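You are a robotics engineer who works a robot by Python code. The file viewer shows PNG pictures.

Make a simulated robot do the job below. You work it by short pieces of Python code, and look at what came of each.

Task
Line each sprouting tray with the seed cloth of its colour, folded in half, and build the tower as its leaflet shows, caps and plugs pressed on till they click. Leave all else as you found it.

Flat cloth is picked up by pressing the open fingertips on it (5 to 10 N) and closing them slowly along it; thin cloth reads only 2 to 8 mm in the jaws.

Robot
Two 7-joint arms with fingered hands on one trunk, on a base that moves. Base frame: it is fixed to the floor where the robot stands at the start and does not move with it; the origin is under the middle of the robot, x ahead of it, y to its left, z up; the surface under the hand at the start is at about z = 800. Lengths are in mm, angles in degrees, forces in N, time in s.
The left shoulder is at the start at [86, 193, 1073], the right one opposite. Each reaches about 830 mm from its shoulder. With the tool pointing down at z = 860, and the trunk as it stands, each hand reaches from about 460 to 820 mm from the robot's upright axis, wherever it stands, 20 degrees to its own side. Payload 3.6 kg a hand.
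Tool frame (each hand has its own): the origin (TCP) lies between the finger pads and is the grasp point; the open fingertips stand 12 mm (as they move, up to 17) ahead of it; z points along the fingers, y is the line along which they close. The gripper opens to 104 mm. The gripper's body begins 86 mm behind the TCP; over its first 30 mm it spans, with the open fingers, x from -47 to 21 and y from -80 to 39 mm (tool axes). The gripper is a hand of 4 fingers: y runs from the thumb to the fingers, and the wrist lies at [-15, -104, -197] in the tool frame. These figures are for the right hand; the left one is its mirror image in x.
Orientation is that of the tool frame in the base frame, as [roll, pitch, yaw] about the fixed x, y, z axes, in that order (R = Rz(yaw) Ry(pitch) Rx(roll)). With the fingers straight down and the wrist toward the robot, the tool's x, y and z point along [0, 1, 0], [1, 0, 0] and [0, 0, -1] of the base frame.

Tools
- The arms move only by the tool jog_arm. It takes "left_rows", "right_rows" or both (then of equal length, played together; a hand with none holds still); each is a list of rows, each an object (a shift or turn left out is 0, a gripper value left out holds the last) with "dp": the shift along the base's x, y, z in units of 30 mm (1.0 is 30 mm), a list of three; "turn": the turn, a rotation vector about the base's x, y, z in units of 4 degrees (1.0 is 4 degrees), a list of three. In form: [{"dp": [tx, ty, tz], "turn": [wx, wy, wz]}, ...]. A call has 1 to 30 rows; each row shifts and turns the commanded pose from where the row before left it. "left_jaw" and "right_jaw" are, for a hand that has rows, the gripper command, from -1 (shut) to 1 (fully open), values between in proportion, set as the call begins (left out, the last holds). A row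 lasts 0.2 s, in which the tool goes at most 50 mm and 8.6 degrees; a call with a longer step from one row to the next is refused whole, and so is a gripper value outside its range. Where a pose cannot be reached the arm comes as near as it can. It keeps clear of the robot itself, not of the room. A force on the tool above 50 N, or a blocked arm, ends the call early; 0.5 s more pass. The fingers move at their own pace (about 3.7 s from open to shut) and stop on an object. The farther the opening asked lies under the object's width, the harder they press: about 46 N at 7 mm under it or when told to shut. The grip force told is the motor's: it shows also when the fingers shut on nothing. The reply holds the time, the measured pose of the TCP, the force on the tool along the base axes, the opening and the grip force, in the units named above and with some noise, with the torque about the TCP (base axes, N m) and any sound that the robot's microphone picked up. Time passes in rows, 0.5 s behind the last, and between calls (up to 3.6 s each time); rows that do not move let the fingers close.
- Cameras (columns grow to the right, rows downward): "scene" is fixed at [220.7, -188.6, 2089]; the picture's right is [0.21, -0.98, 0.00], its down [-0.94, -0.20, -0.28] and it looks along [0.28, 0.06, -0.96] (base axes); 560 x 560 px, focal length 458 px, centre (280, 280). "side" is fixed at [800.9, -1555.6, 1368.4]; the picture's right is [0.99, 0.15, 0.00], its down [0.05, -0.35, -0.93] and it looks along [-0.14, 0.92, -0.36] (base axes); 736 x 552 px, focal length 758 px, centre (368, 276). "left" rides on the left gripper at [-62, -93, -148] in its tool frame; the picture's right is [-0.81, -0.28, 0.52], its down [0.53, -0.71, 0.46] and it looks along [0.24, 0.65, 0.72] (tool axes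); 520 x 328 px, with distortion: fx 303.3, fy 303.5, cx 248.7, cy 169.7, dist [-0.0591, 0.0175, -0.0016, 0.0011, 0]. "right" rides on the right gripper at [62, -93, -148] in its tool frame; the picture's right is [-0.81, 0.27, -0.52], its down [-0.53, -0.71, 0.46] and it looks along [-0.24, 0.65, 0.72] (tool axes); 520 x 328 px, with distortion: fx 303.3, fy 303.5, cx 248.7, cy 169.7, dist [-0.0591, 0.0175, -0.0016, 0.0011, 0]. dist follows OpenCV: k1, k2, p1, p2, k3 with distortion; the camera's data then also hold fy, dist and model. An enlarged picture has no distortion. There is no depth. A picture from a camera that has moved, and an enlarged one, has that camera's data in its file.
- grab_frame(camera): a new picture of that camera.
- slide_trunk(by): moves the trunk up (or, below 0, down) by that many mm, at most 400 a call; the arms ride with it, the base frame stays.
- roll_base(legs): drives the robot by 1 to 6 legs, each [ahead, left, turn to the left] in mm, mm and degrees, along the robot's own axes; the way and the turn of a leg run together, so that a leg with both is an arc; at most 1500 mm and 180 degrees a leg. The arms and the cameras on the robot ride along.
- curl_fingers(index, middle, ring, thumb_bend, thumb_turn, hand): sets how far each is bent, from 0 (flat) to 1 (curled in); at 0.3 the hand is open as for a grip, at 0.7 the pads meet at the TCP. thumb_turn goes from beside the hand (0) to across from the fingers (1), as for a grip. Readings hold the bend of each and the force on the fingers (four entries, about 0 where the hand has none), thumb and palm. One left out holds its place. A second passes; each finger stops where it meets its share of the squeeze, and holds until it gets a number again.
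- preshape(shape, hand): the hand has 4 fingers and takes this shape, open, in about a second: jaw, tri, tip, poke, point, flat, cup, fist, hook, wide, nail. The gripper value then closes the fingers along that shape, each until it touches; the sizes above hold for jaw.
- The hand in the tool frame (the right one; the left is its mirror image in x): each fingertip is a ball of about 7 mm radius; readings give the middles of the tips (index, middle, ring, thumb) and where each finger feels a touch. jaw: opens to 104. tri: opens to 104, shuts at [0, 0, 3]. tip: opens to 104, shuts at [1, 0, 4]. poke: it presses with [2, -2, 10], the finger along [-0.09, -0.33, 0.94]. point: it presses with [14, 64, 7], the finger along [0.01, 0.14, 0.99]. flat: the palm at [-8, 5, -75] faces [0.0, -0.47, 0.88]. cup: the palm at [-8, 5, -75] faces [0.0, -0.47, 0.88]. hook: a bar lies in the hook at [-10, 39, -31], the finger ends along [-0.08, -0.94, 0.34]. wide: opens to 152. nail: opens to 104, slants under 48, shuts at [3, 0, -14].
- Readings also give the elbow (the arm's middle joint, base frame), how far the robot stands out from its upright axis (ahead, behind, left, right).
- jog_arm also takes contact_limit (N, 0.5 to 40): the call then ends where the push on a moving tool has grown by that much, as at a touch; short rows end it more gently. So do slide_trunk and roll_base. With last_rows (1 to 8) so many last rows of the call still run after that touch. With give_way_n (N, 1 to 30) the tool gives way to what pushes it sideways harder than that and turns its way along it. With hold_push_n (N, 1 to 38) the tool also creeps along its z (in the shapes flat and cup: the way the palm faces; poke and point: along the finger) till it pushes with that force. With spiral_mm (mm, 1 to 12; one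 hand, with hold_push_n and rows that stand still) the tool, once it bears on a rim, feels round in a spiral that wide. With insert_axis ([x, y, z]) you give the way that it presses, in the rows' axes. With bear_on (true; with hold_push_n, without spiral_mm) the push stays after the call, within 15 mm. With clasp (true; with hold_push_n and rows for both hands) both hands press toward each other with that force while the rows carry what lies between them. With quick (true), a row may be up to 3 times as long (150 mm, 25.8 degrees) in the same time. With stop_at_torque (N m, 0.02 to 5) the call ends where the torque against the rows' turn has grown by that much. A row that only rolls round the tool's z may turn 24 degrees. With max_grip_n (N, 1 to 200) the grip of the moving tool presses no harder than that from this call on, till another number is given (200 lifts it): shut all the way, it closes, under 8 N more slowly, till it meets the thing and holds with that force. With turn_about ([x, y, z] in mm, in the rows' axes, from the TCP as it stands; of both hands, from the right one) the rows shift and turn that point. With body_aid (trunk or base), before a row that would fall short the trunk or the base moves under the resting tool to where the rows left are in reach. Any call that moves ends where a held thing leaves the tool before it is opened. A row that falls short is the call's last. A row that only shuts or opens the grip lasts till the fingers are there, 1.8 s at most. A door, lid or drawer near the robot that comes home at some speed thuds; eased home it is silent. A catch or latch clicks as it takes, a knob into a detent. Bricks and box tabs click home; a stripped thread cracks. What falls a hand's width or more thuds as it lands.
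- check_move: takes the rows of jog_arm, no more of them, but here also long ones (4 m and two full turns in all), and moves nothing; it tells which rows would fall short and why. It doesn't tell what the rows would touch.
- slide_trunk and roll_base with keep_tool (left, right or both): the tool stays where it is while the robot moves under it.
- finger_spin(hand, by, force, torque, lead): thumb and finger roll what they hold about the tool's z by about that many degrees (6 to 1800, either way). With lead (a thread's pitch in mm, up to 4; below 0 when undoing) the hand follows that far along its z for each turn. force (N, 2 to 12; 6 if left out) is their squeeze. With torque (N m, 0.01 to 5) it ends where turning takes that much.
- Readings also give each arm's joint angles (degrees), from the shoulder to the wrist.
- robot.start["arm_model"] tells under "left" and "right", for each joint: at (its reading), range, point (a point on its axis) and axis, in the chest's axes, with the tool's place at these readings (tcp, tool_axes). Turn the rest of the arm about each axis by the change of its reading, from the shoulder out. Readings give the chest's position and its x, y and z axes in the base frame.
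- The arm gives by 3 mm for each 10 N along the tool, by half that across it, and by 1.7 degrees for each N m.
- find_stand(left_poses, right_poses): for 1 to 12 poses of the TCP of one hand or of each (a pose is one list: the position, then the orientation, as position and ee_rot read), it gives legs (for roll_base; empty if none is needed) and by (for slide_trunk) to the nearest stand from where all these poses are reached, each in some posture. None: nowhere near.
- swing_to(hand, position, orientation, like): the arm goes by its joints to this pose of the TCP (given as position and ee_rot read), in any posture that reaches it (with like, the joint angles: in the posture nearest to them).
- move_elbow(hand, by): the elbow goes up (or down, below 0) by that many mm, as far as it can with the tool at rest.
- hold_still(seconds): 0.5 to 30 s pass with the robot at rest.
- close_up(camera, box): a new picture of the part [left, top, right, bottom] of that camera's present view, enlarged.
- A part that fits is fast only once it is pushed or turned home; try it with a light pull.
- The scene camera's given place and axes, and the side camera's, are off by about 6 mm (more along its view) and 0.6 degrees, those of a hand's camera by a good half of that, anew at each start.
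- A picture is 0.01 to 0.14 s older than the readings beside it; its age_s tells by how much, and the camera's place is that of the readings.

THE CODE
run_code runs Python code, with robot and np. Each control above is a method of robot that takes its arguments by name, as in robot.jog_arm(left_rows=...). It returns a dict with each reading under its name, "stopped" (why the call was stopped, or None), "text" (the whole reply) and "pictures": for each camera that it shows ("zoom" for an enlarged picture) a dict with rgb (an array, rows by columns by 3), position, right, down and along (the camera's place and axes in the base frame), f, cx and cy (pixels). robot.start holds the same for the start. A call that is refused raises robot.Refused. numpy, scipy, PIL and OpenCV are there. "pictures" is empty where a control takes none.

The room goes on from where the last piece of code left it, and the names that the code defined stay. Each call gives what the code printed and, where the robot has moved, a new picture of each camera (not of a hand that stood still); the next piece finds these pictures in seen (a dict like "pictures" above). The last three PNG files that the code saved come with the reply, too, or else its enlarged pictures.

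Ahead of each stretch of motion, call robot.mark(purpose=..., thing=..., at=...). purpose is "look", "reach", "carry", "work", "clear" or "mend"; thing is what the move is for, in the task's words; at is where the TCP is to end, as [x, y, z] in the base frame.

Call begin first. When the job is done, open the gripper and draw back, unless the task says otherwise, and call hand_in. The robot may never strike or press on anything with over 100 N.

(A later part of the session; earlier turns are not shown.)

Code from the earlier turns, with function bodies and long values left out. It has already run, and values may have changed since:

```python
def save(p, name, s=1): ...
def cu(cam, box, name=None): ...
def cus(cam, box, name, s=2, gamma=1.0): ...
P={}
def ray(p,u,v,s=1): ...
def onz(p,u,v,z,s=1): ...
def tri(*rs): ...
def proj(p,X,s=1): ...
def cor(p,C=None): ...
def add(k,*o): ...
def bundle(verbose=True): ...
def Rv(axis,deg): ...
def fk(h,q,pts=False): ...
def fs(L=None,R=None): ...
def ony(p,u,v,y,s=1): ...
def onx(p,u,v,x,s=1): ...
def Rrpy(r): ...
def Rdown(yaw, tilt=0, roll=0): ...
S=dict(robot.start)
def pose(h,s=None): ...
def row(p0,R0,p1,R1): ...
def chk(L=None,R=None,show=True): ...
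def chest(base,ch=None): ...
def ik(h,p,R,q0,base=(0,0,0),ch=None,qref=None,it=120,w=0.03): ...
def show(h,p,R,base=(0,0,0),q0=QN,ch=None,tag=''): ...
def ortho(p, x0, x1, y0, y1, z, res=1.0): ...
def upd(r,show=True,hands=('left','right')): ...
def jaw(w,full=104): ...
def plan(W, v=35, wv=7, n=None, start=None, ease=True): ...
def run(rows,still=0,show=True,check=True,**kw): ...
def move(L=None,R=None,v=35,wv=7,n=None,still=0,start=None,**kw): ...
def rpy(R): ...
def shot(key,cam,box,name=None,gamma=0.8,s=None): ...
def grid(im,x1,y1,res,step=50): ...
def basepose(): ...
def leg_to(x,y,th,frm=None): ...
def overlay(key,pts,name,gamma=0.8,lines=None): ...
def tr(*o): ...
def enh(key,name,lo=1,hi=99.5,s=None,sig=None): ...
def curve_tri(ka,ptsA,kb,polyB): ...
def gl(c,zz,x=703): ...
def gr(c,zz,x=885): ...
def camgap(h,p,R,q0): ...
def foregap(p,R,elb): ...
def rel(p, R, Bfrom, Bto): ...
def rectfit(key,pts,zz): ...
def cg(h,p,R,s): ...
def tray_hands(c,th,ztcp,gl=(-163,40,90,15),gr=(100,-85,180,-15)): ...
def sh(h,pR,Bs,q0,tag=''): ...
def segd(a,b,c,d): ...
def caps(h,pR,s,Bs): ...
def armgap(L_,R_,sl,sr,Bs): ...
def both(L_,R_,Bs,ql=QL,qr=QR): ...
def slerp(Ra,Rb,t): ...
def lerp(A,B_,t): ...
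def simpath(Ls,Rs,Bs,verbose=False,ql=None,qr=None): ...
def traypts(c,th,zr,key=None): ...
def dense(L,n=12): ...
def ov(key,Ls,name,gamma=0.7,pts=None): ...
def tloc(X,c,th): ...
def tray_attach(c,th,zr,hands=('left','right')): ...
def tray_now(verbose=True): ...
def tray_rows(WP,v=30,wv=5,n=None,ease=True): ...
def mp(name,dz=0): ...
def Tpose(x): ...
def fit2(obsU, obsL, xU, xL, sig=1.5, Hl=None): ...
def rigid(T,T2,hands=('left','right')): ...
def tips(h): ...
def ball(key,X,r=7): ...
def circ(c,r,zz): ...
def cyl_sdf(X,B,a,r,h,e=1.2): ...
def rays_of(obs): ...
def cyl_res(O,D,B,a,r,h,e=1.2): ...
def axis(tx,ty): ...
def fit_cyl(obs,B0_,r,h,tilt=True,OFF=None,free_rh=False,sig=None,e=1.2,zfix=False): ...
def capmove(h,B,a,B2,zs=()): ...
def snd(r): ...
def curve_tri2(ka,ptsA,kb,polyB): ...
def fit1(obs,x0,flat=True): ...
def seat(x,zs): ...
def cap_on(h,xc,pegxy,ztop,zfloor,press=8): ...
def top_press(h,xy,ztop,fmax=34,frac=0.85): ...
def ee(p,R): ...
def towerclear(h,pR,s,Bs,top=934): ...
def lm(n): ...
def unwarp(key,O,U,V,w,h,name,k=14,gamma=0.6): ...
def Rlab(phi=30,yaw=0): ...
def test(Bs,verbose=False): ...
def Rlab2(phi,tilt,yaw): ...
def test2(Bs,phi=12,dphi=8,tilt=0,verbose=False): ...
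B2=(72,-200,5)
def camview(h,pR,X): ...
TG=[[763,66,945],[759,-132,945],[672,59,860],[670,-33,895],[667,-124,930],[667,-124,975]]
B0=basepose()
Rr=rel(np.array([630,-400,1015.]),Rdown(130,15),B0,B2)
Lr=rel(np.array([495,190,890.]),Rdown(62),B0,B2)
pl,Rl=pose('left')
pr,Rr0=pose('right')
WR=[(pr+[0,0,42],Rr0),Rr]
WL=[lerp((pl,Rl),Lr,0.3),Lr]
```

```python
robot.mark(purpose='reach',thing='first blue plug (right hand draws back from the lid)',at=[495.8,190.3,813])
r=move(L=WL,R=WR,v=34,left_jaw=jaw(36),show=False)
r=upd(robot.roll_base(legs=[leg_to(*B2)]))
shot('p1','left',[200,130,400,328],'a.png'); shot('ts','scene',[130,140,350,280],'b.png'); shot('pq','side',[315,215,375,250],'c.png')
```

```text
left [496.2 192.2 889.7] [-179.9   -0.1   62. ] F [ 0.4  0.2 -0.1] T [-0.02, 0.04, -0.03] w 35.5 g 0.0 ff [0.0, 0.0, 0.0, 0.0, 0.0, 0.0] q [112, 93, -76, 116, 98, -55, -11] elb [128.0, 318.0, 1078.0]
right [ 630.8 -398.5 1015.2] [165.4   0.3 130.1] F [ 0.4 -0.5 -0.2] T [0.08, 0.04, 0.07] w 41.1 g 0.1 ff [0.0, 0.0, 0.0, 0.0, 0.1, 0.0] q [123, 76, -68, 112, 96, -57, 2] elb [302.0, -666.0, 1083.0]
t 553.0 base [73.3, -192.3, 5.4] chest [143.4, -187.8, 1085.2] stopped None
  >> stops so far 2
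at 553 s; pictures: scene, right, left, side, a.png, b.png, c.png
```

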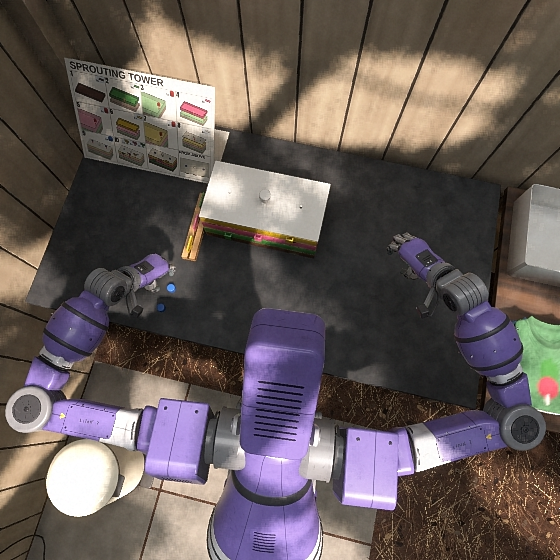

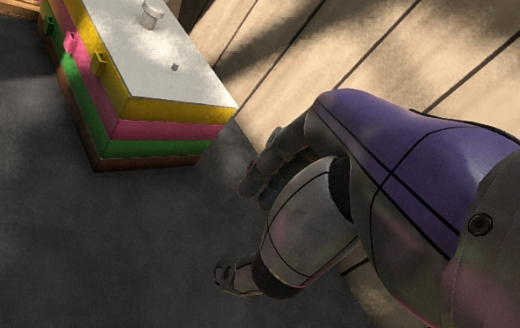

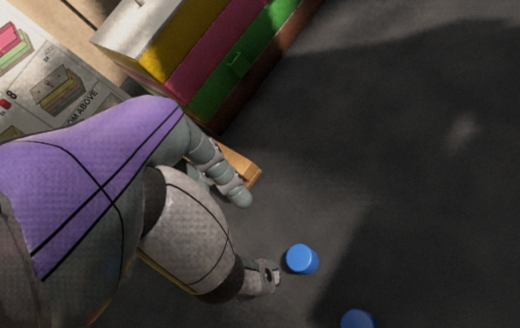

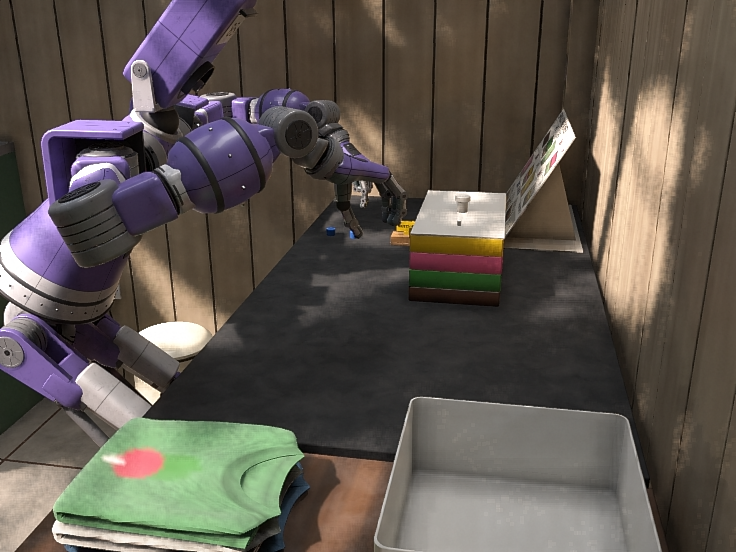

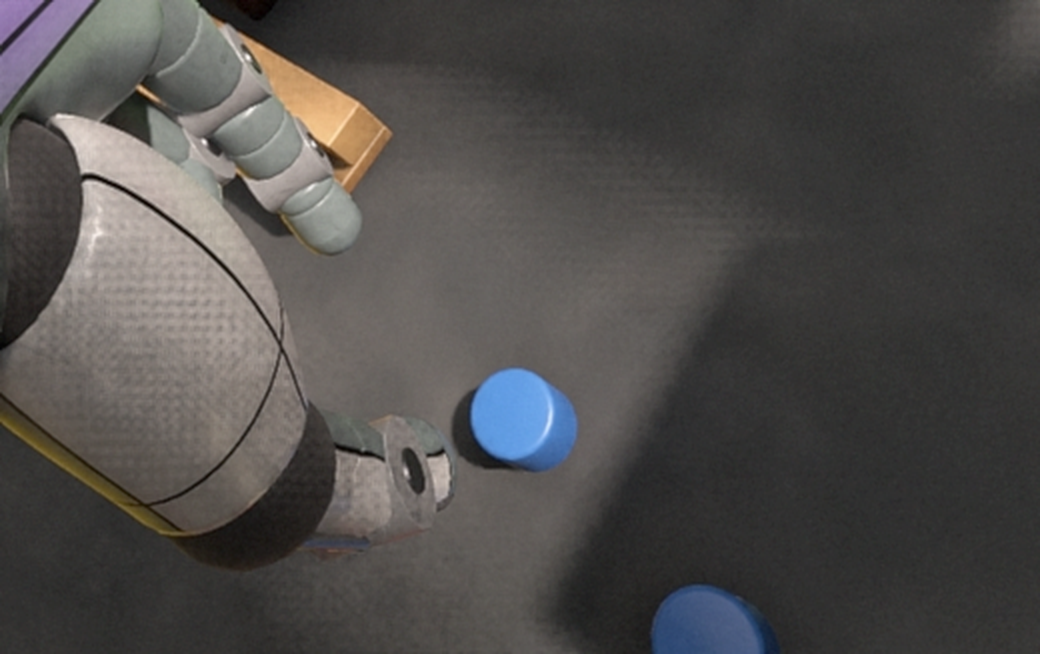

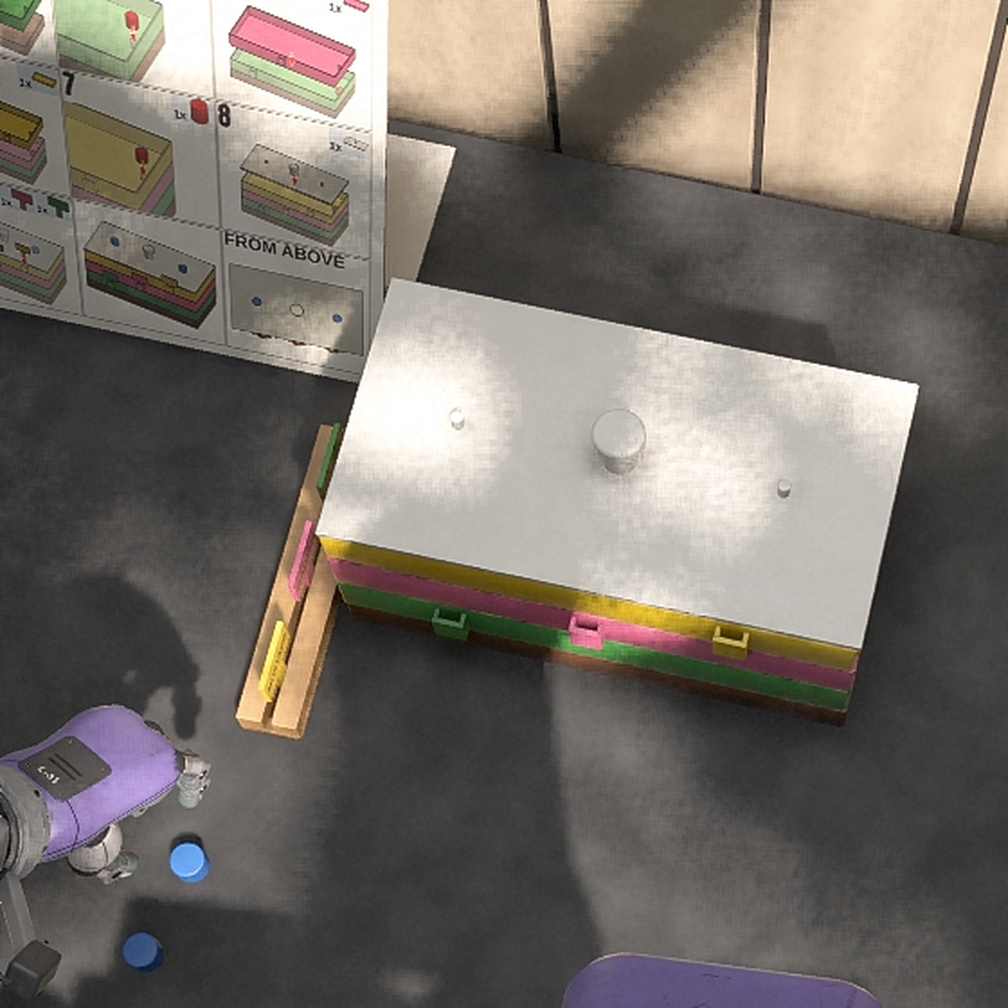

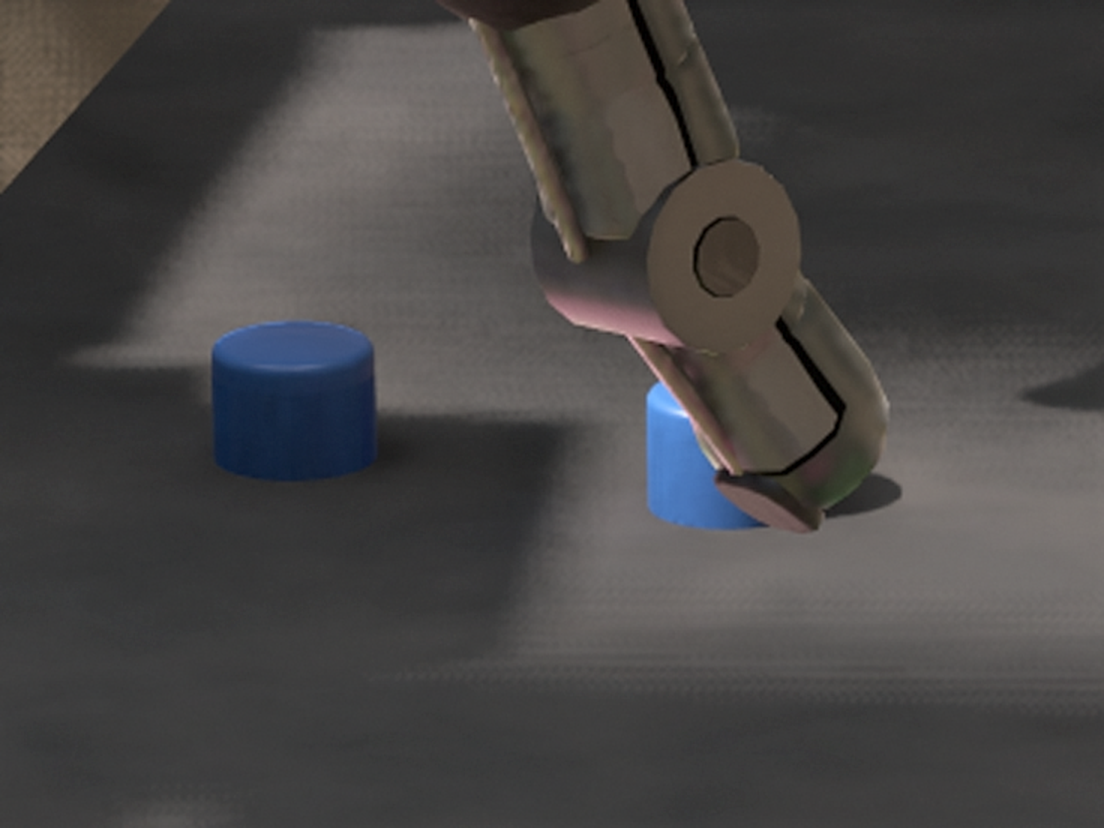

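```python
np.set_printoptions(precision=2,suppress=True)
oa={'p1':[(471,415),(484,381),(515,368),(545,379),(572,405),(577,430),(563,461),(540,471),(505,463),(480,446)]}
xa=fit_cyl(oa,np.array([496,190,800.5]),11,15,tilt=False,free_rh=True,zfix=True)
print(onz(cor(P['p1']),513,415,815.4,2), onz(cor(P['ts']),188,858,815.4,1.8), onz(cor(P['ts']),142,949,815.4,1.8))
ob={'pq':[(212,400),(376,400),(294,321),(294,479),(230,333),(360,333)]}
print(ony(cor(P['pq']),212,400,203,1.5),ony(cor(P['pq']),376,400,203,1.5),ony(cor(P['pq']),294,479,192,1.5),ony(cor(P['pq']),294,372,192,1.5))
print('pegs',onz(cor(P['ts']),457,415,945.5,1.8),onz(cor(P['ts']),784,485,945.5,1.8),'knob',onz(cor(P['ts']),619,435,970,1.8))
print('peg L hand cams',onz(cor(P['hl2']),536,112,942,2),tr(('hl2',536,112),('hr2',323,238)))
print(S['left_fingertips'])
```

```text
B [496.47 192.55 800.5 ] tilt [-0.  0.] r,h 11.32 15.33 rms 0.12 
[495.98 192.79 815.4 ] [497.03 190.75 815.4 ] [434.95 203.07 815.4 ]
[423.08 203.   807.24] [445.58 203.   808.26] [436.42 192.   800.18] [436.73 192.   815.17]
pegs [766.43  67.53 945.5 ] [ 760.75 -132.77  945.5 ] knob [761.09 -33.58 970.  ]
peg L hand cams [769.53  62.7  942.  ] (array([762.91,  67.13, 947.75]), array([0.6, 0.6]))
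[[-0.6, 27.9, 4.7], [8.9, -4.2, -47.6], [24.7, -6.3, -55.5], [0.4, -25.4, 3.3]]
at 553 s; pictures: none, as the robot has not moved
```

```python
Rg=Rdown(62); tgt=np.array([495.5,191.8,814.8])
r=move(L=[(tgt,Rg)],n=8,left_jaw=jaw(32),show=False); print(pose('left')[0],S['left_wrist_force'],S['left_fingertips'])
shot('g1','left',[200,170,330,310],'a.png')
r=upd(robot.jog_arm(left_rows=[{'dp':[0,0,0]}]*4,left_jaw=jaw(8),max_grip_n=12),hands=['left']); print(S['left_fingertips'])
shot('g2','left',[200,170,330,310],'b.png')
```

```text
[494.8 190.9 815.2] [0.5, 0.2, 0.3] [[0.3, 25.7, 3.8], [8.9, -4.2, -47.6], [24.7, -6.3, -55.5], [0.1, -23.9, 3.8]]
left [494.8 191.  815.4] [-179.9   -0.1   62. ] F [0.6 0.1 0.4] T [0.01, 0.1, -0.04] w 20.3 g 5.4 ff [7.7, 0.0, 0.0, 0.0, 7.7, 0.1] q [104, 92, -82, 116, 93, -42, -13] elb [134.0, 318.0, 1071.0]
t 557.0 base [73.0, -192.7, 5.4] chest [142.6, -188.9, 1085.3] stopped None
  >> left_mean force [0.52, 0.24, 0.32]
  >> left_touch [[1.0, 12.6, 3.3], None, None, [0.8, -9.6, 1.5]]
  >> right_mean force [0.37, -0.49, -0.29]
  >> left joints allow a turn about the tool's z of [170.0, -160.0]
  >> stops so far 2
[[-1.2, 16.2, 4.5], [8.8, -3.1, -58.1], [24.8, -5.4, -65.1], [0.2, -16.1, 1.6]]
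at 557 s; pictures: scene, left, side, a.png, b.png
```

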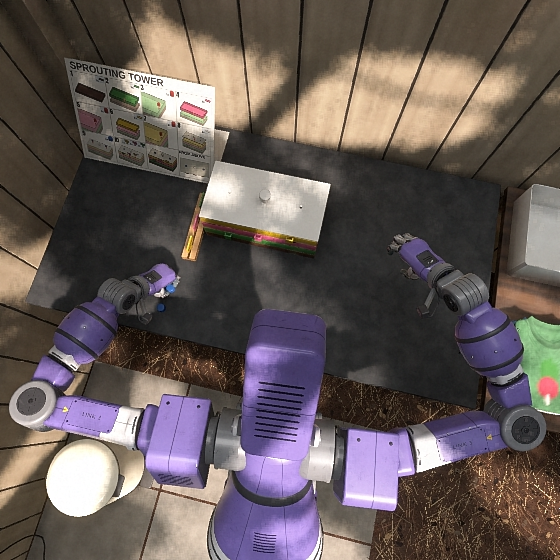

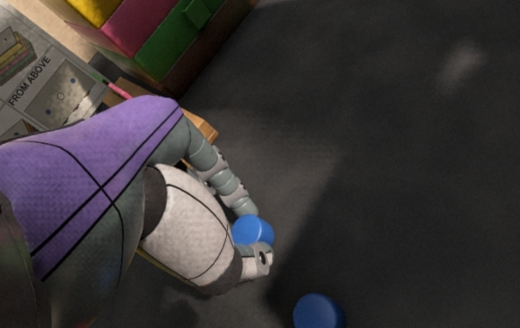

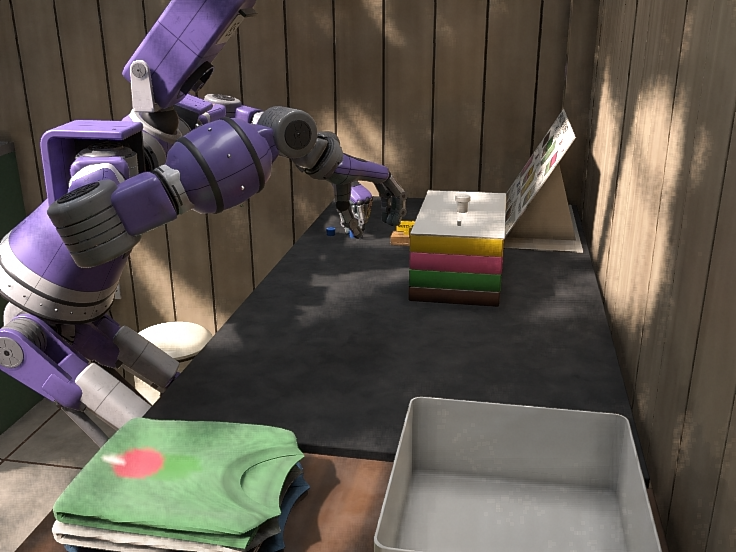

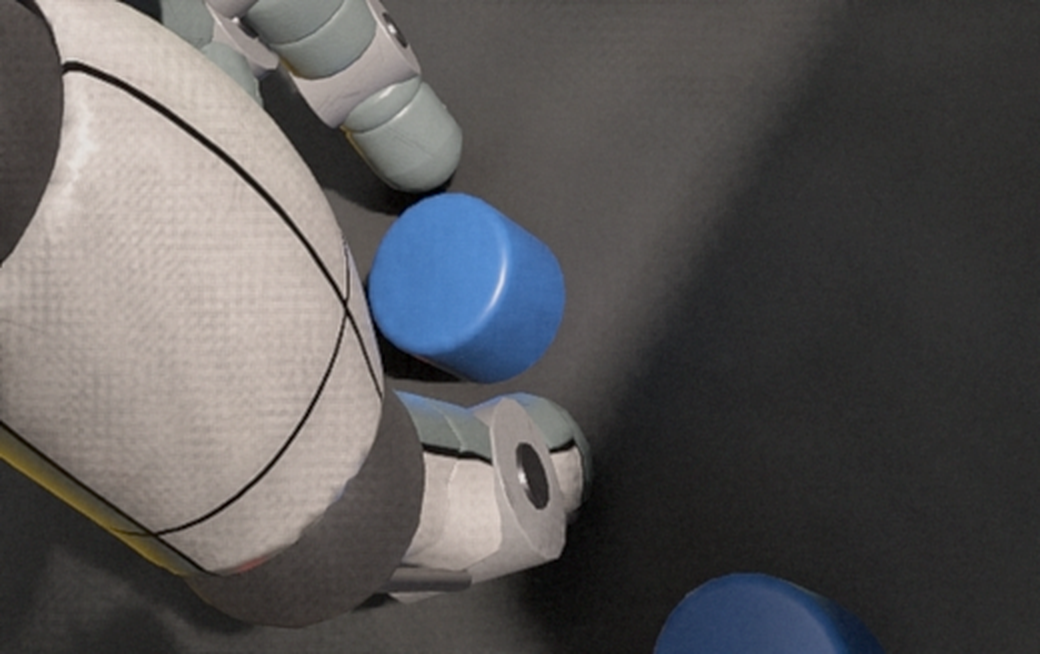

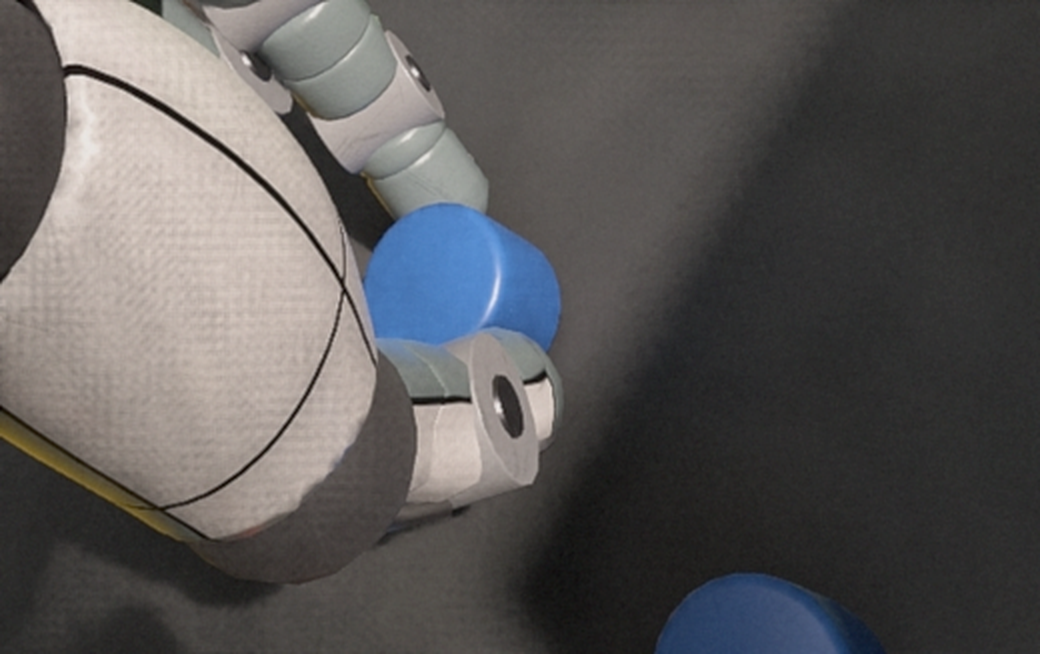

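```python
robot.mark(purpose='carry',thing='first blue plug onto the lid\'s left peg',at=[765,67,952])
pg,Rg=pose('left')
W=[(pg+[3,-1,30],Rg),(np.array([580,150,945.]),Rdown(68)),(np.array([690,98,990.]),Rdown(74)),(np.array([765,66.5,982.]),Rdown(78))]
r=move(L=W,v=34); print(S['left_fingertips'])
shot('l2','left',[200,170,330,310],'a.png'); shot('cq','side',[440,165,490,215],'b.png'); shot('r1','right',[60,0,200,80],'c.png')
```

```text
left [765.4  67.5 981.1] [179.5   0.1  78.1] F [0.9 0.1 0. ] T [-0.01, 0.13, -0.04] w 21.1 g 5.7 ff [4.1, 0.0, 0.0, 0.1, 4.0, 0.1] q [126, 35, -73, 63, 77, -70, 11] elb [398.0, 183.0, 1097.0]
t 561.2 base [73.0, -192.7, 5.4] chest [142.2, -188.9, 1087.5] stopped None
  >> left_touch [[1.1, 11.7, 2.9], None, None, [1.4, -9.5, 2.3]]
  >> left joints allow a turn about the tool's z of [40.0, -90.0]
  >> stops so far 2
[[0.0, 15.9, 3.9], [8.8, -3.1, -58.1], [24.8, -5.4, -65.1], [0.0, -16.4, 2.0]]
at 561 s; pictures: scene, left, side, a.png, b.png, c.png
```

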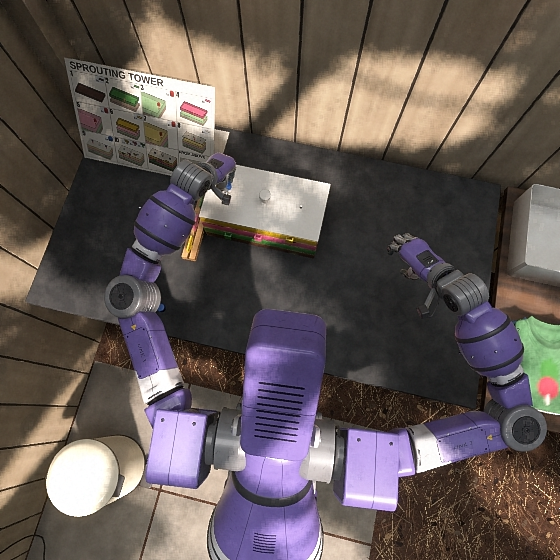

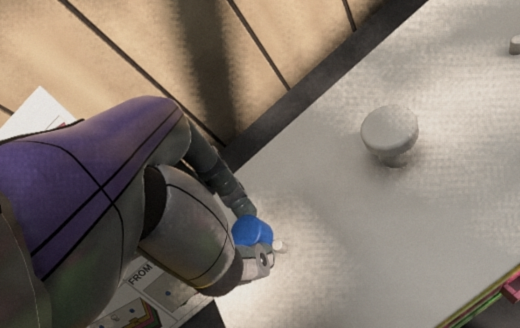

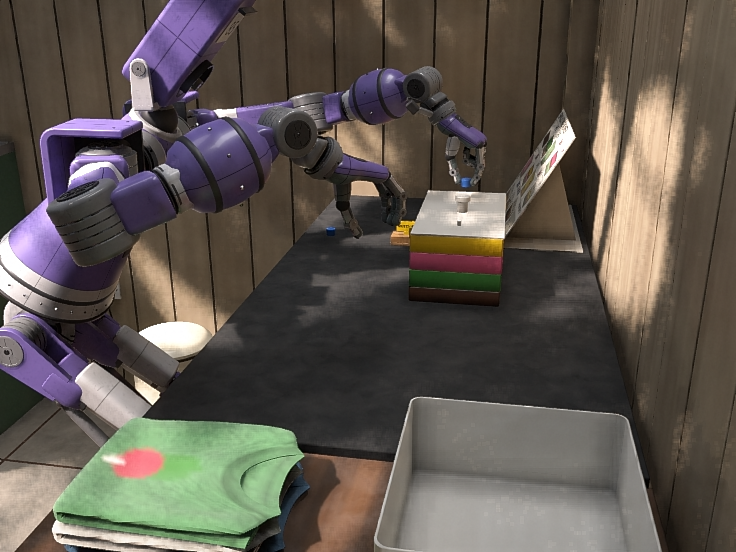

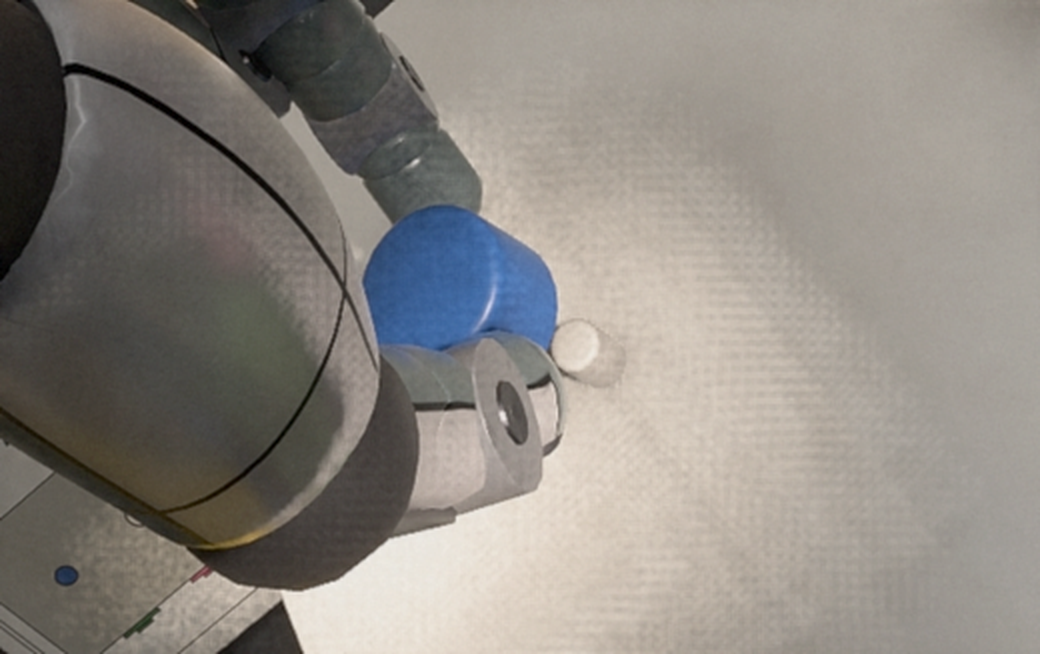

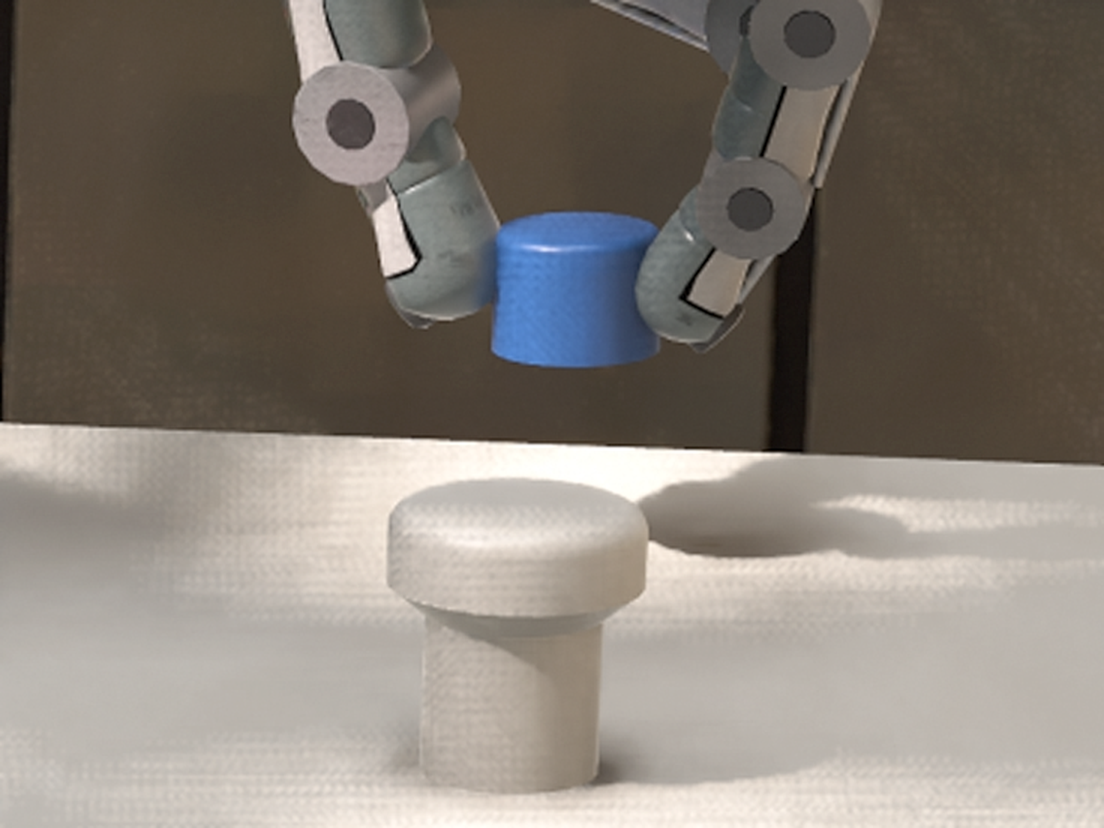

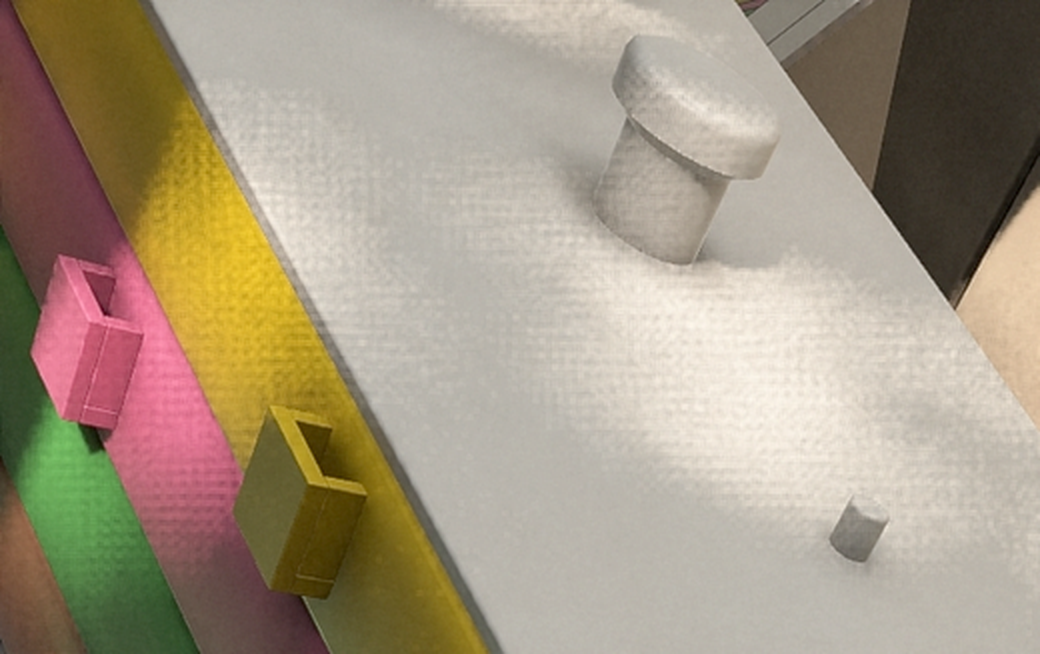

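```python
p0,R0=pose('left')
oc={'l2':[(364,275),(380,240),(410,214),(443,205),(480,216),(520,241),(548,270),(558,305),(552,338)],
    'cq':[(576,211),(520,218),(635,219),(497,238),(492,330),(493,348),(530,362),(576,367),(625,363),(658,349)]}
xc=fit_cyl(oc,p0+[0,0,-15],11.3,15.2,sig=1.5)
qs=cor(P['cq']); ql=cor(P['l2'])
# side frame: knob foot, right peg
kf=ony(qs,510,770,-33,1.5); kt=ony(qs,518,513,-33,1.5); print('knob foot/top (side)',kf,kt)
rp=ony(cor(P['hq3']),547,441,-132.3,1.5); rpf=ony(cor(P['hq3']),546,475,-132.3,1.5); print('right peg top/foot (side)',rp,rpf)
kf2=ony(cor(P['hq3']),571,367,-33,1.5); print('knob foot hq3',kf2)
print('plug bottom/top (side)',ony(qs,576,348,67.5,1.5),ony(qs,579,231,67.5,1.5))
for zt in (944,945,946,947): print(zt,onz(ql,577,346,zt,2),onz(ql,603,364,zt-9,2))
```

```text
B [764.32  70.32 968.9 ] tilt [-0.8 -1.7] r,h 11.3 15.2 rms 0.18 {'l2': [0.8, -0.2, -0.8], 'cq': [-0.8, 0.2, 0.8]}
knob foot/top (side) [761.54 -33.   939.11] [761.17 -33.   972.01]
right peg top/foot (side) [ 759.07 -132.3   947.9 ] [ 759.17 -132.3   939.19]
knob foot hq3 [761.44 -33.   939.  ]
plug bottom/top (side) [765.05  67.5  968.39] [764.77  67.5  984.03]
944 [765.68  67.64 944.  ] [765.43  67.82 935.  ]
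945 [765.12  67.42 945.  ] [764.89  67.6  936.  ]
946 [764.56  67.19 946.  ] [764.36  67.39 937.  ]
947 [763.99  66.97 947.  ] [763.82  67.17 938.  ]
at 561 s; pictures: none, as the robot has not moved
```

```python
x1=fit_cyl({'l2':oc['l2']},np.array([765,68,966.3]),11.3,15.2,zfix=True)
x2=fit_cyl({'l2':oc['l2']},np.array([765,68,966.3]),11.3,15.2,zfix=True,tilt=False)
x3=fit_cyl({'g1':[(369,290),(385,240),(420,203),(455,193),(500,213),(545,243),(565,290),(550,345),(520,372),(485,383),(440,369),(395,345)]},np.array([496,192,800.5]),11.3,15.2,zfix=True,tilt=False,free_rh=True)
x4=fit_cyl(oc,np.array([765,68,966.3]),11.3,15.2,zfix=True,OFF={'l2':np.zeros(3),'cq':np.array([0,0,-2.1])},sig=0.7)
print(onz(ql,577,346,945.8,2))
```

```text
B [766.15  70.93 966.3 ] tilt [-1.8  1.2] r,h 11.31 15.2 rms 0.24 
B [765.89  71.08 966.3 ] tilt [-0.  0.] r,h 11.31 15.2 rms 0.26 
B [495.76 192.51 800.5 ] tilt [-0.  0.] r,h 11.03 16.19 rms 0.11 
B [765.14  70.89 966.3 ] tilt [-0.8 -1.7] r,h 11.3 15.2 rms 0.22 {'l2': [0.0, -0.1, -1.2], 'cq': [-0.0, 0.1, 0.5]}
[764.67  67.24 945.8 ]
at 561 s; pictures: none, as the robot has not moved
```

```python
def plug_on(xc,pegxy,ztop,zfloor,lim=4):
    h='left'; B=np.array(xc[:3]); a=axis(*xc[3:5]); W=capmove(h,B,a,pegxy,(ztop+9,ztop+3))
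    dz=pose(h)[0][2]-B[2]
    r=move(L=W,v=7,wv=2,show=False); print(pose(h)[0],'wanted',W[-1][0])
    return dz
dz=plug_on([765.8,71.0,966.3,-1,-0.5],(764.6,67.25),945.8,937)
shot('l3','left',[200,170,330,310],'a.png'); shot('cq3','side',[440,165,490,215],'b.png')
```

```text
[764.   63.6 964.4] wanted [764.46  63.88 963.63]
at 563 s; pictures: scene, left, side, a.png, b.png
```

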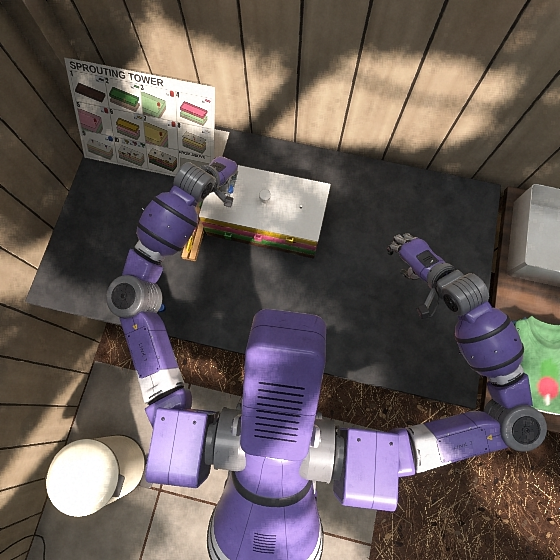

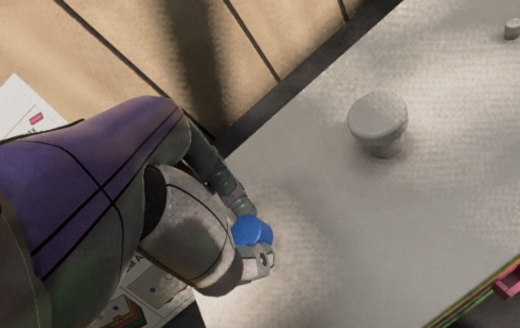

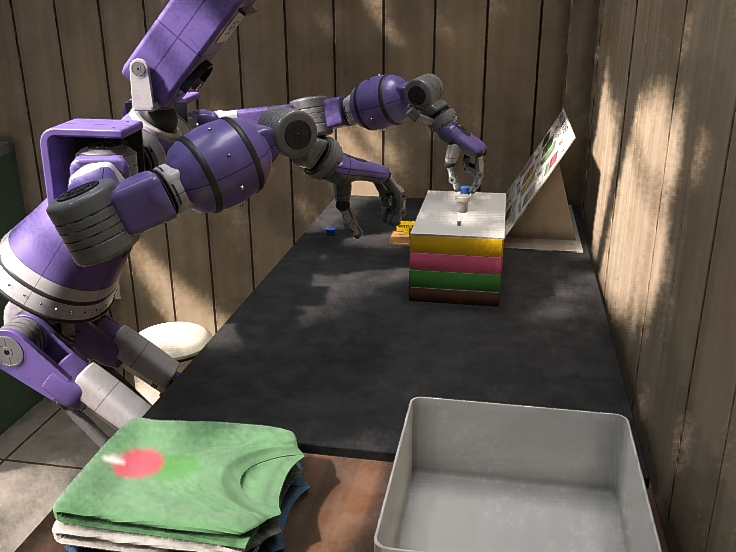

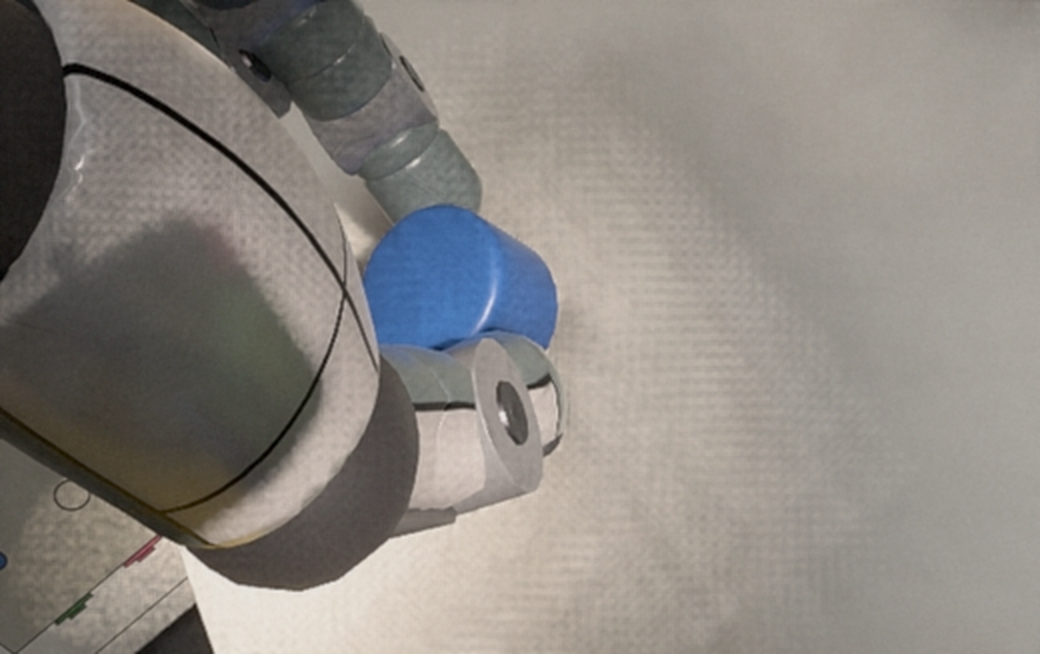

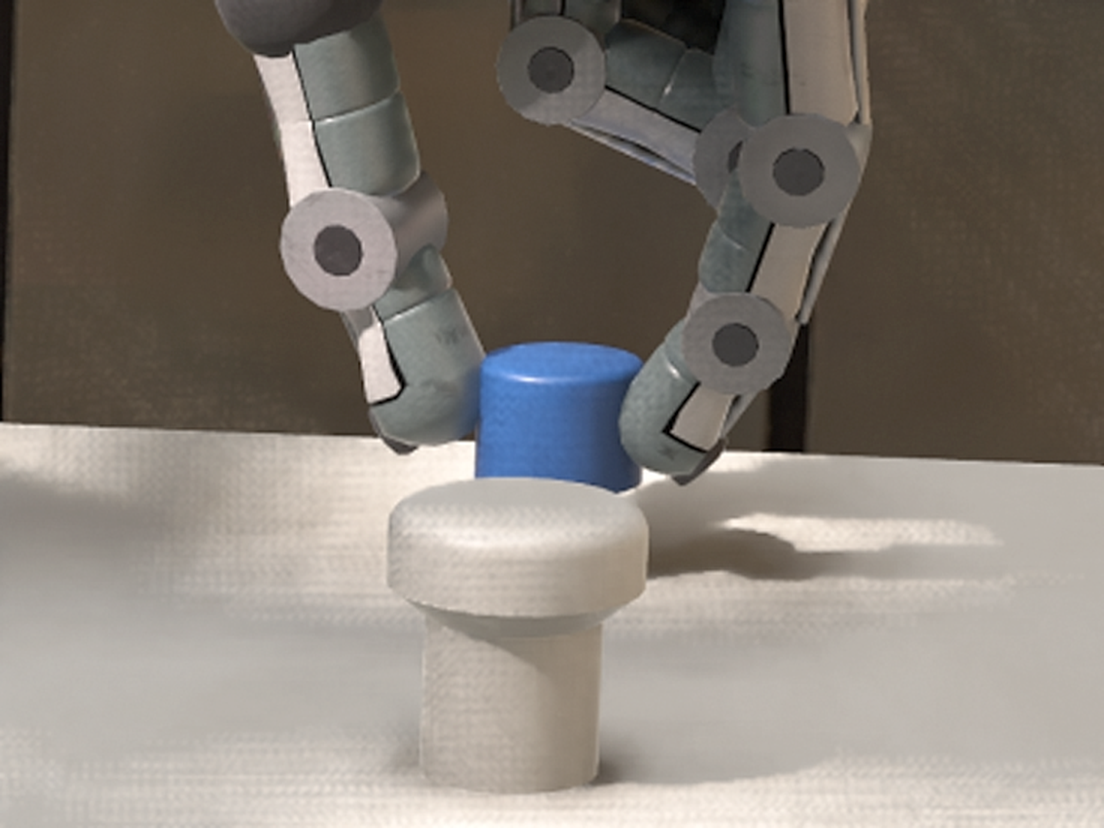

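```python
print(ony(cor(P['cq3']),558,478,67.3,1.5))
r=upd(robot.jog_arm(left_rows=[{'dp':[0.3/30,0.2/30,-2/30]}]+[{'dp':[0,0,-2/30]}]*7,contact_limit=4.5),hands=['left']); snd(r)
print('plug bottom',pose('left')[0][2]-dz,'peg top 945.8, lid 937')
shot('l3','left',[200,170,330,310],'a.png'); shot('cq3','side',[440,165,490,215],'b.png')
```

```text
[763.45  67.3  950.88]
left [764.5  63.6 958.3] [-179.3    0.6   78.1] F [ 1.  -1.1  2.4] T [0.02, 0.14, -0.02] w 20.3 g 10.5 ff [8.7, 0.0, 0.1, 0.1, 8.1, 0.0] q [124, 35, -73, 63, 76, -69, 11] elb [399.0, 182.0, 1086.0]
t 564.2 base [73.0, -192.7, 5.4] chest [142.0, -189.1, 1087.5] stopped stopped in row 6 (left hand): the force on the tool changed by as much as was asked; the commanded pose now lies on the row's line, as far along as the tool got
  >> left_touch [[0.9, 11.5, 2.9], None, None, [2.3, -9.6, 0.6]]
  >> left joints allow a turn about the tool's z of [40.0, -90.0]
  >> stops so far 2
  >> stopped in row 6 (left hand) the force on the tool changed by as much as was asked; the commanded pose now lies on the row's line, as far along as the tool got
[]
plug bottom 943.4999999999999 peg top 945.8, lid 937
at 564 s; pictures: scene, left, side, a.png, b.png
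```

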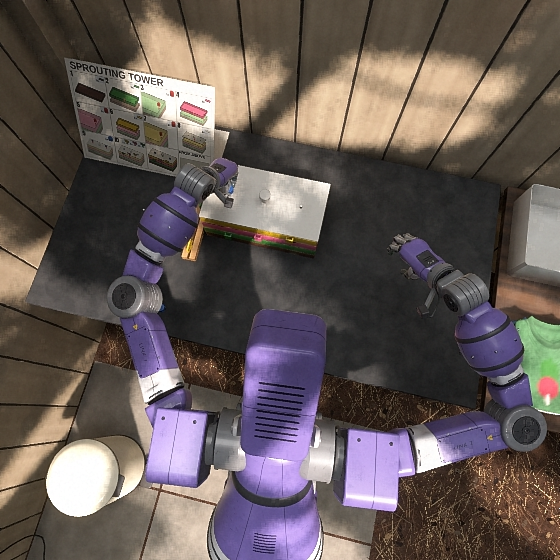

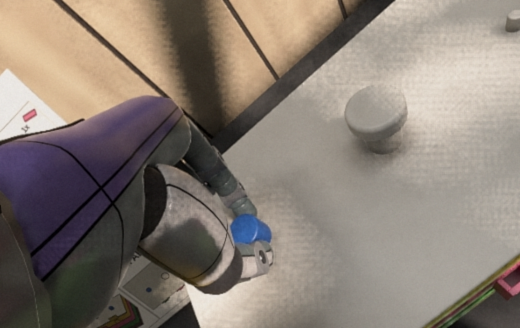

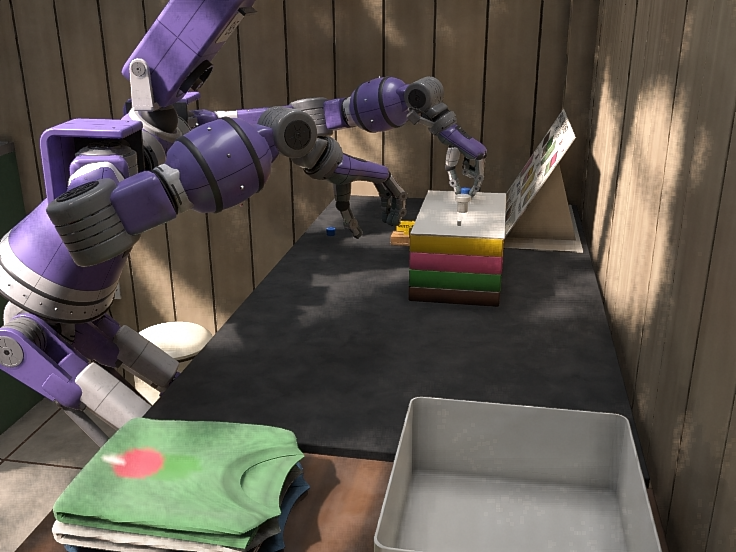

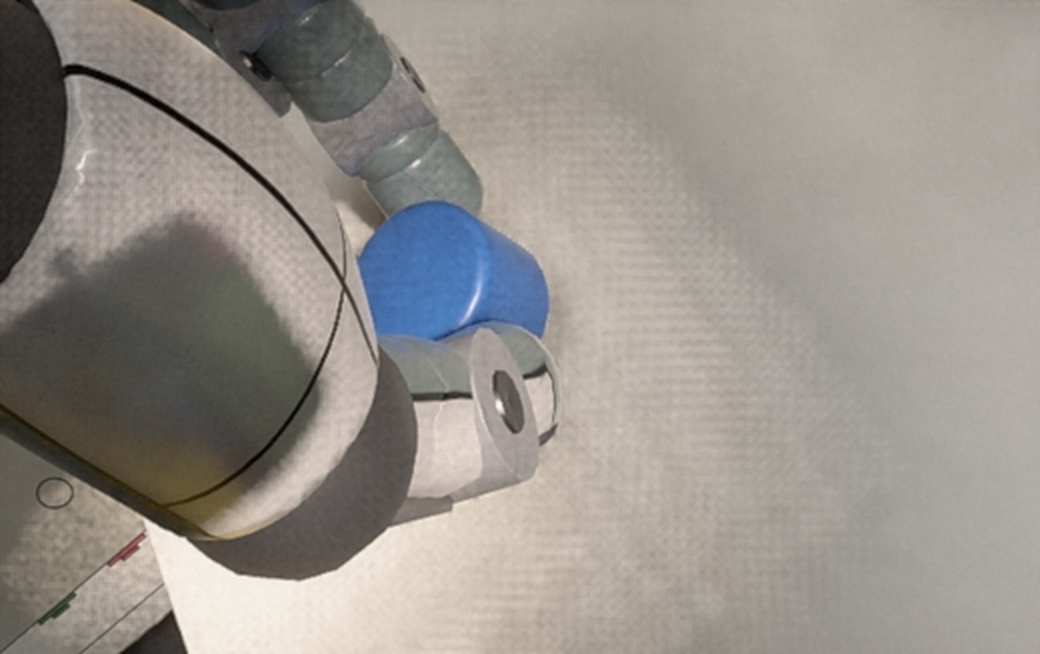

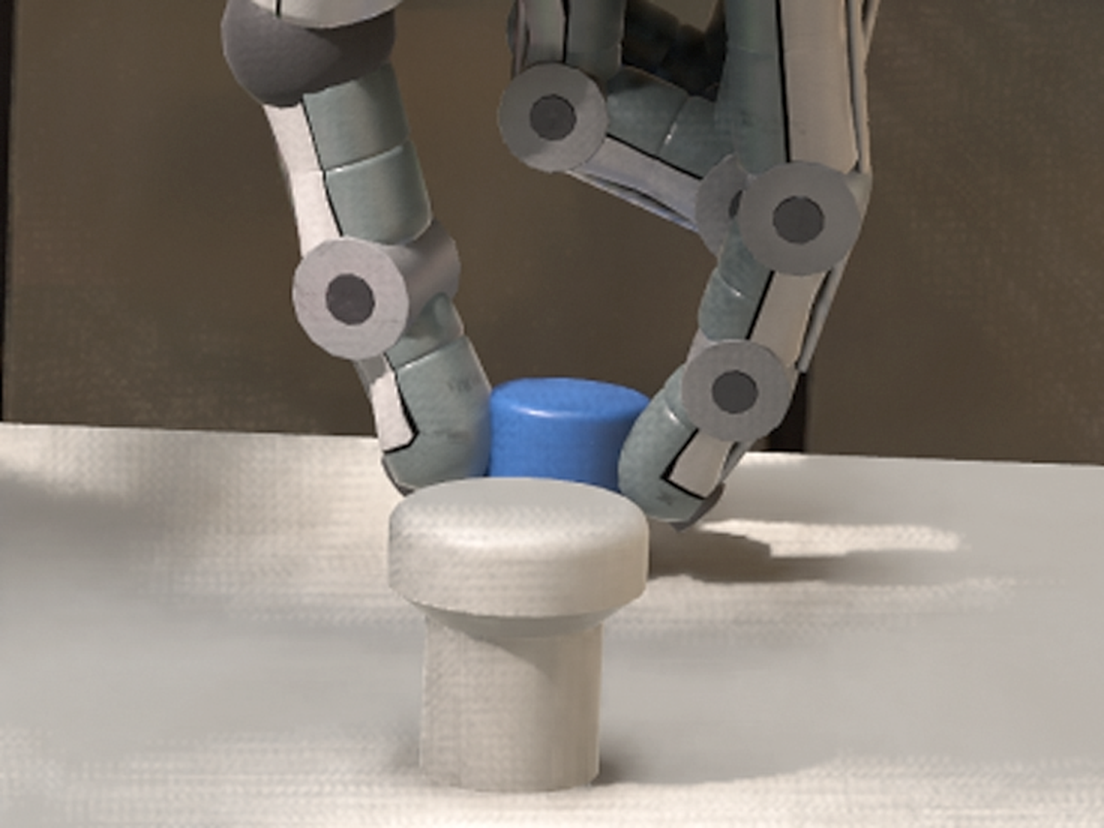

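```python
o3={'l3':[(361,255),(380,226),(410,206),(438,201),(465,211),(500,234),(535,259),(549,295),(544,335)],
    'cq3':[(560,377),(510,383),(620,386),(645,397),(491,402),(489,470)]}
x5=fit_cyl(o3,np.array([765,68,944.5]),11.3,15.2,OFF={'l3':np.array([0,-0.1,-1.2]),'cq3':np.array([0,0.1,-1.6])},sig=0.3)
x6=fit_cyl({'l3':o3['l3']},np.array([765,68,944.5]),11.3,15.2,zfix=True)
print(S['left_fingertips'],tips('left')[0],tips('left')[3])
shot('sc3','scene',[205,165,250,210],'a.png')
```

```text
B [764.46  67.22 944.96] tilt [3.2 2. ] r,h 11.3 15.2 rms 0.31 {'l3': [0.4, 0.0, 0.1], 'cq3': [-0.4, -0.0, -0.1]}
B [765.62  67.5  944.5 ] tilt [-0.6  2.2] r,h 11.31 15.2 rms 0.34 
[[0.6, 16.0, 3.5], [8.8, -3.1, -58.1], [25.1, -4.5, -66.2], [0.2, -14.1, 1.7]] [780.23  60.86 954.6 ] [750.72  66.69 956.77]
at 564 s; pictures: a.png
```

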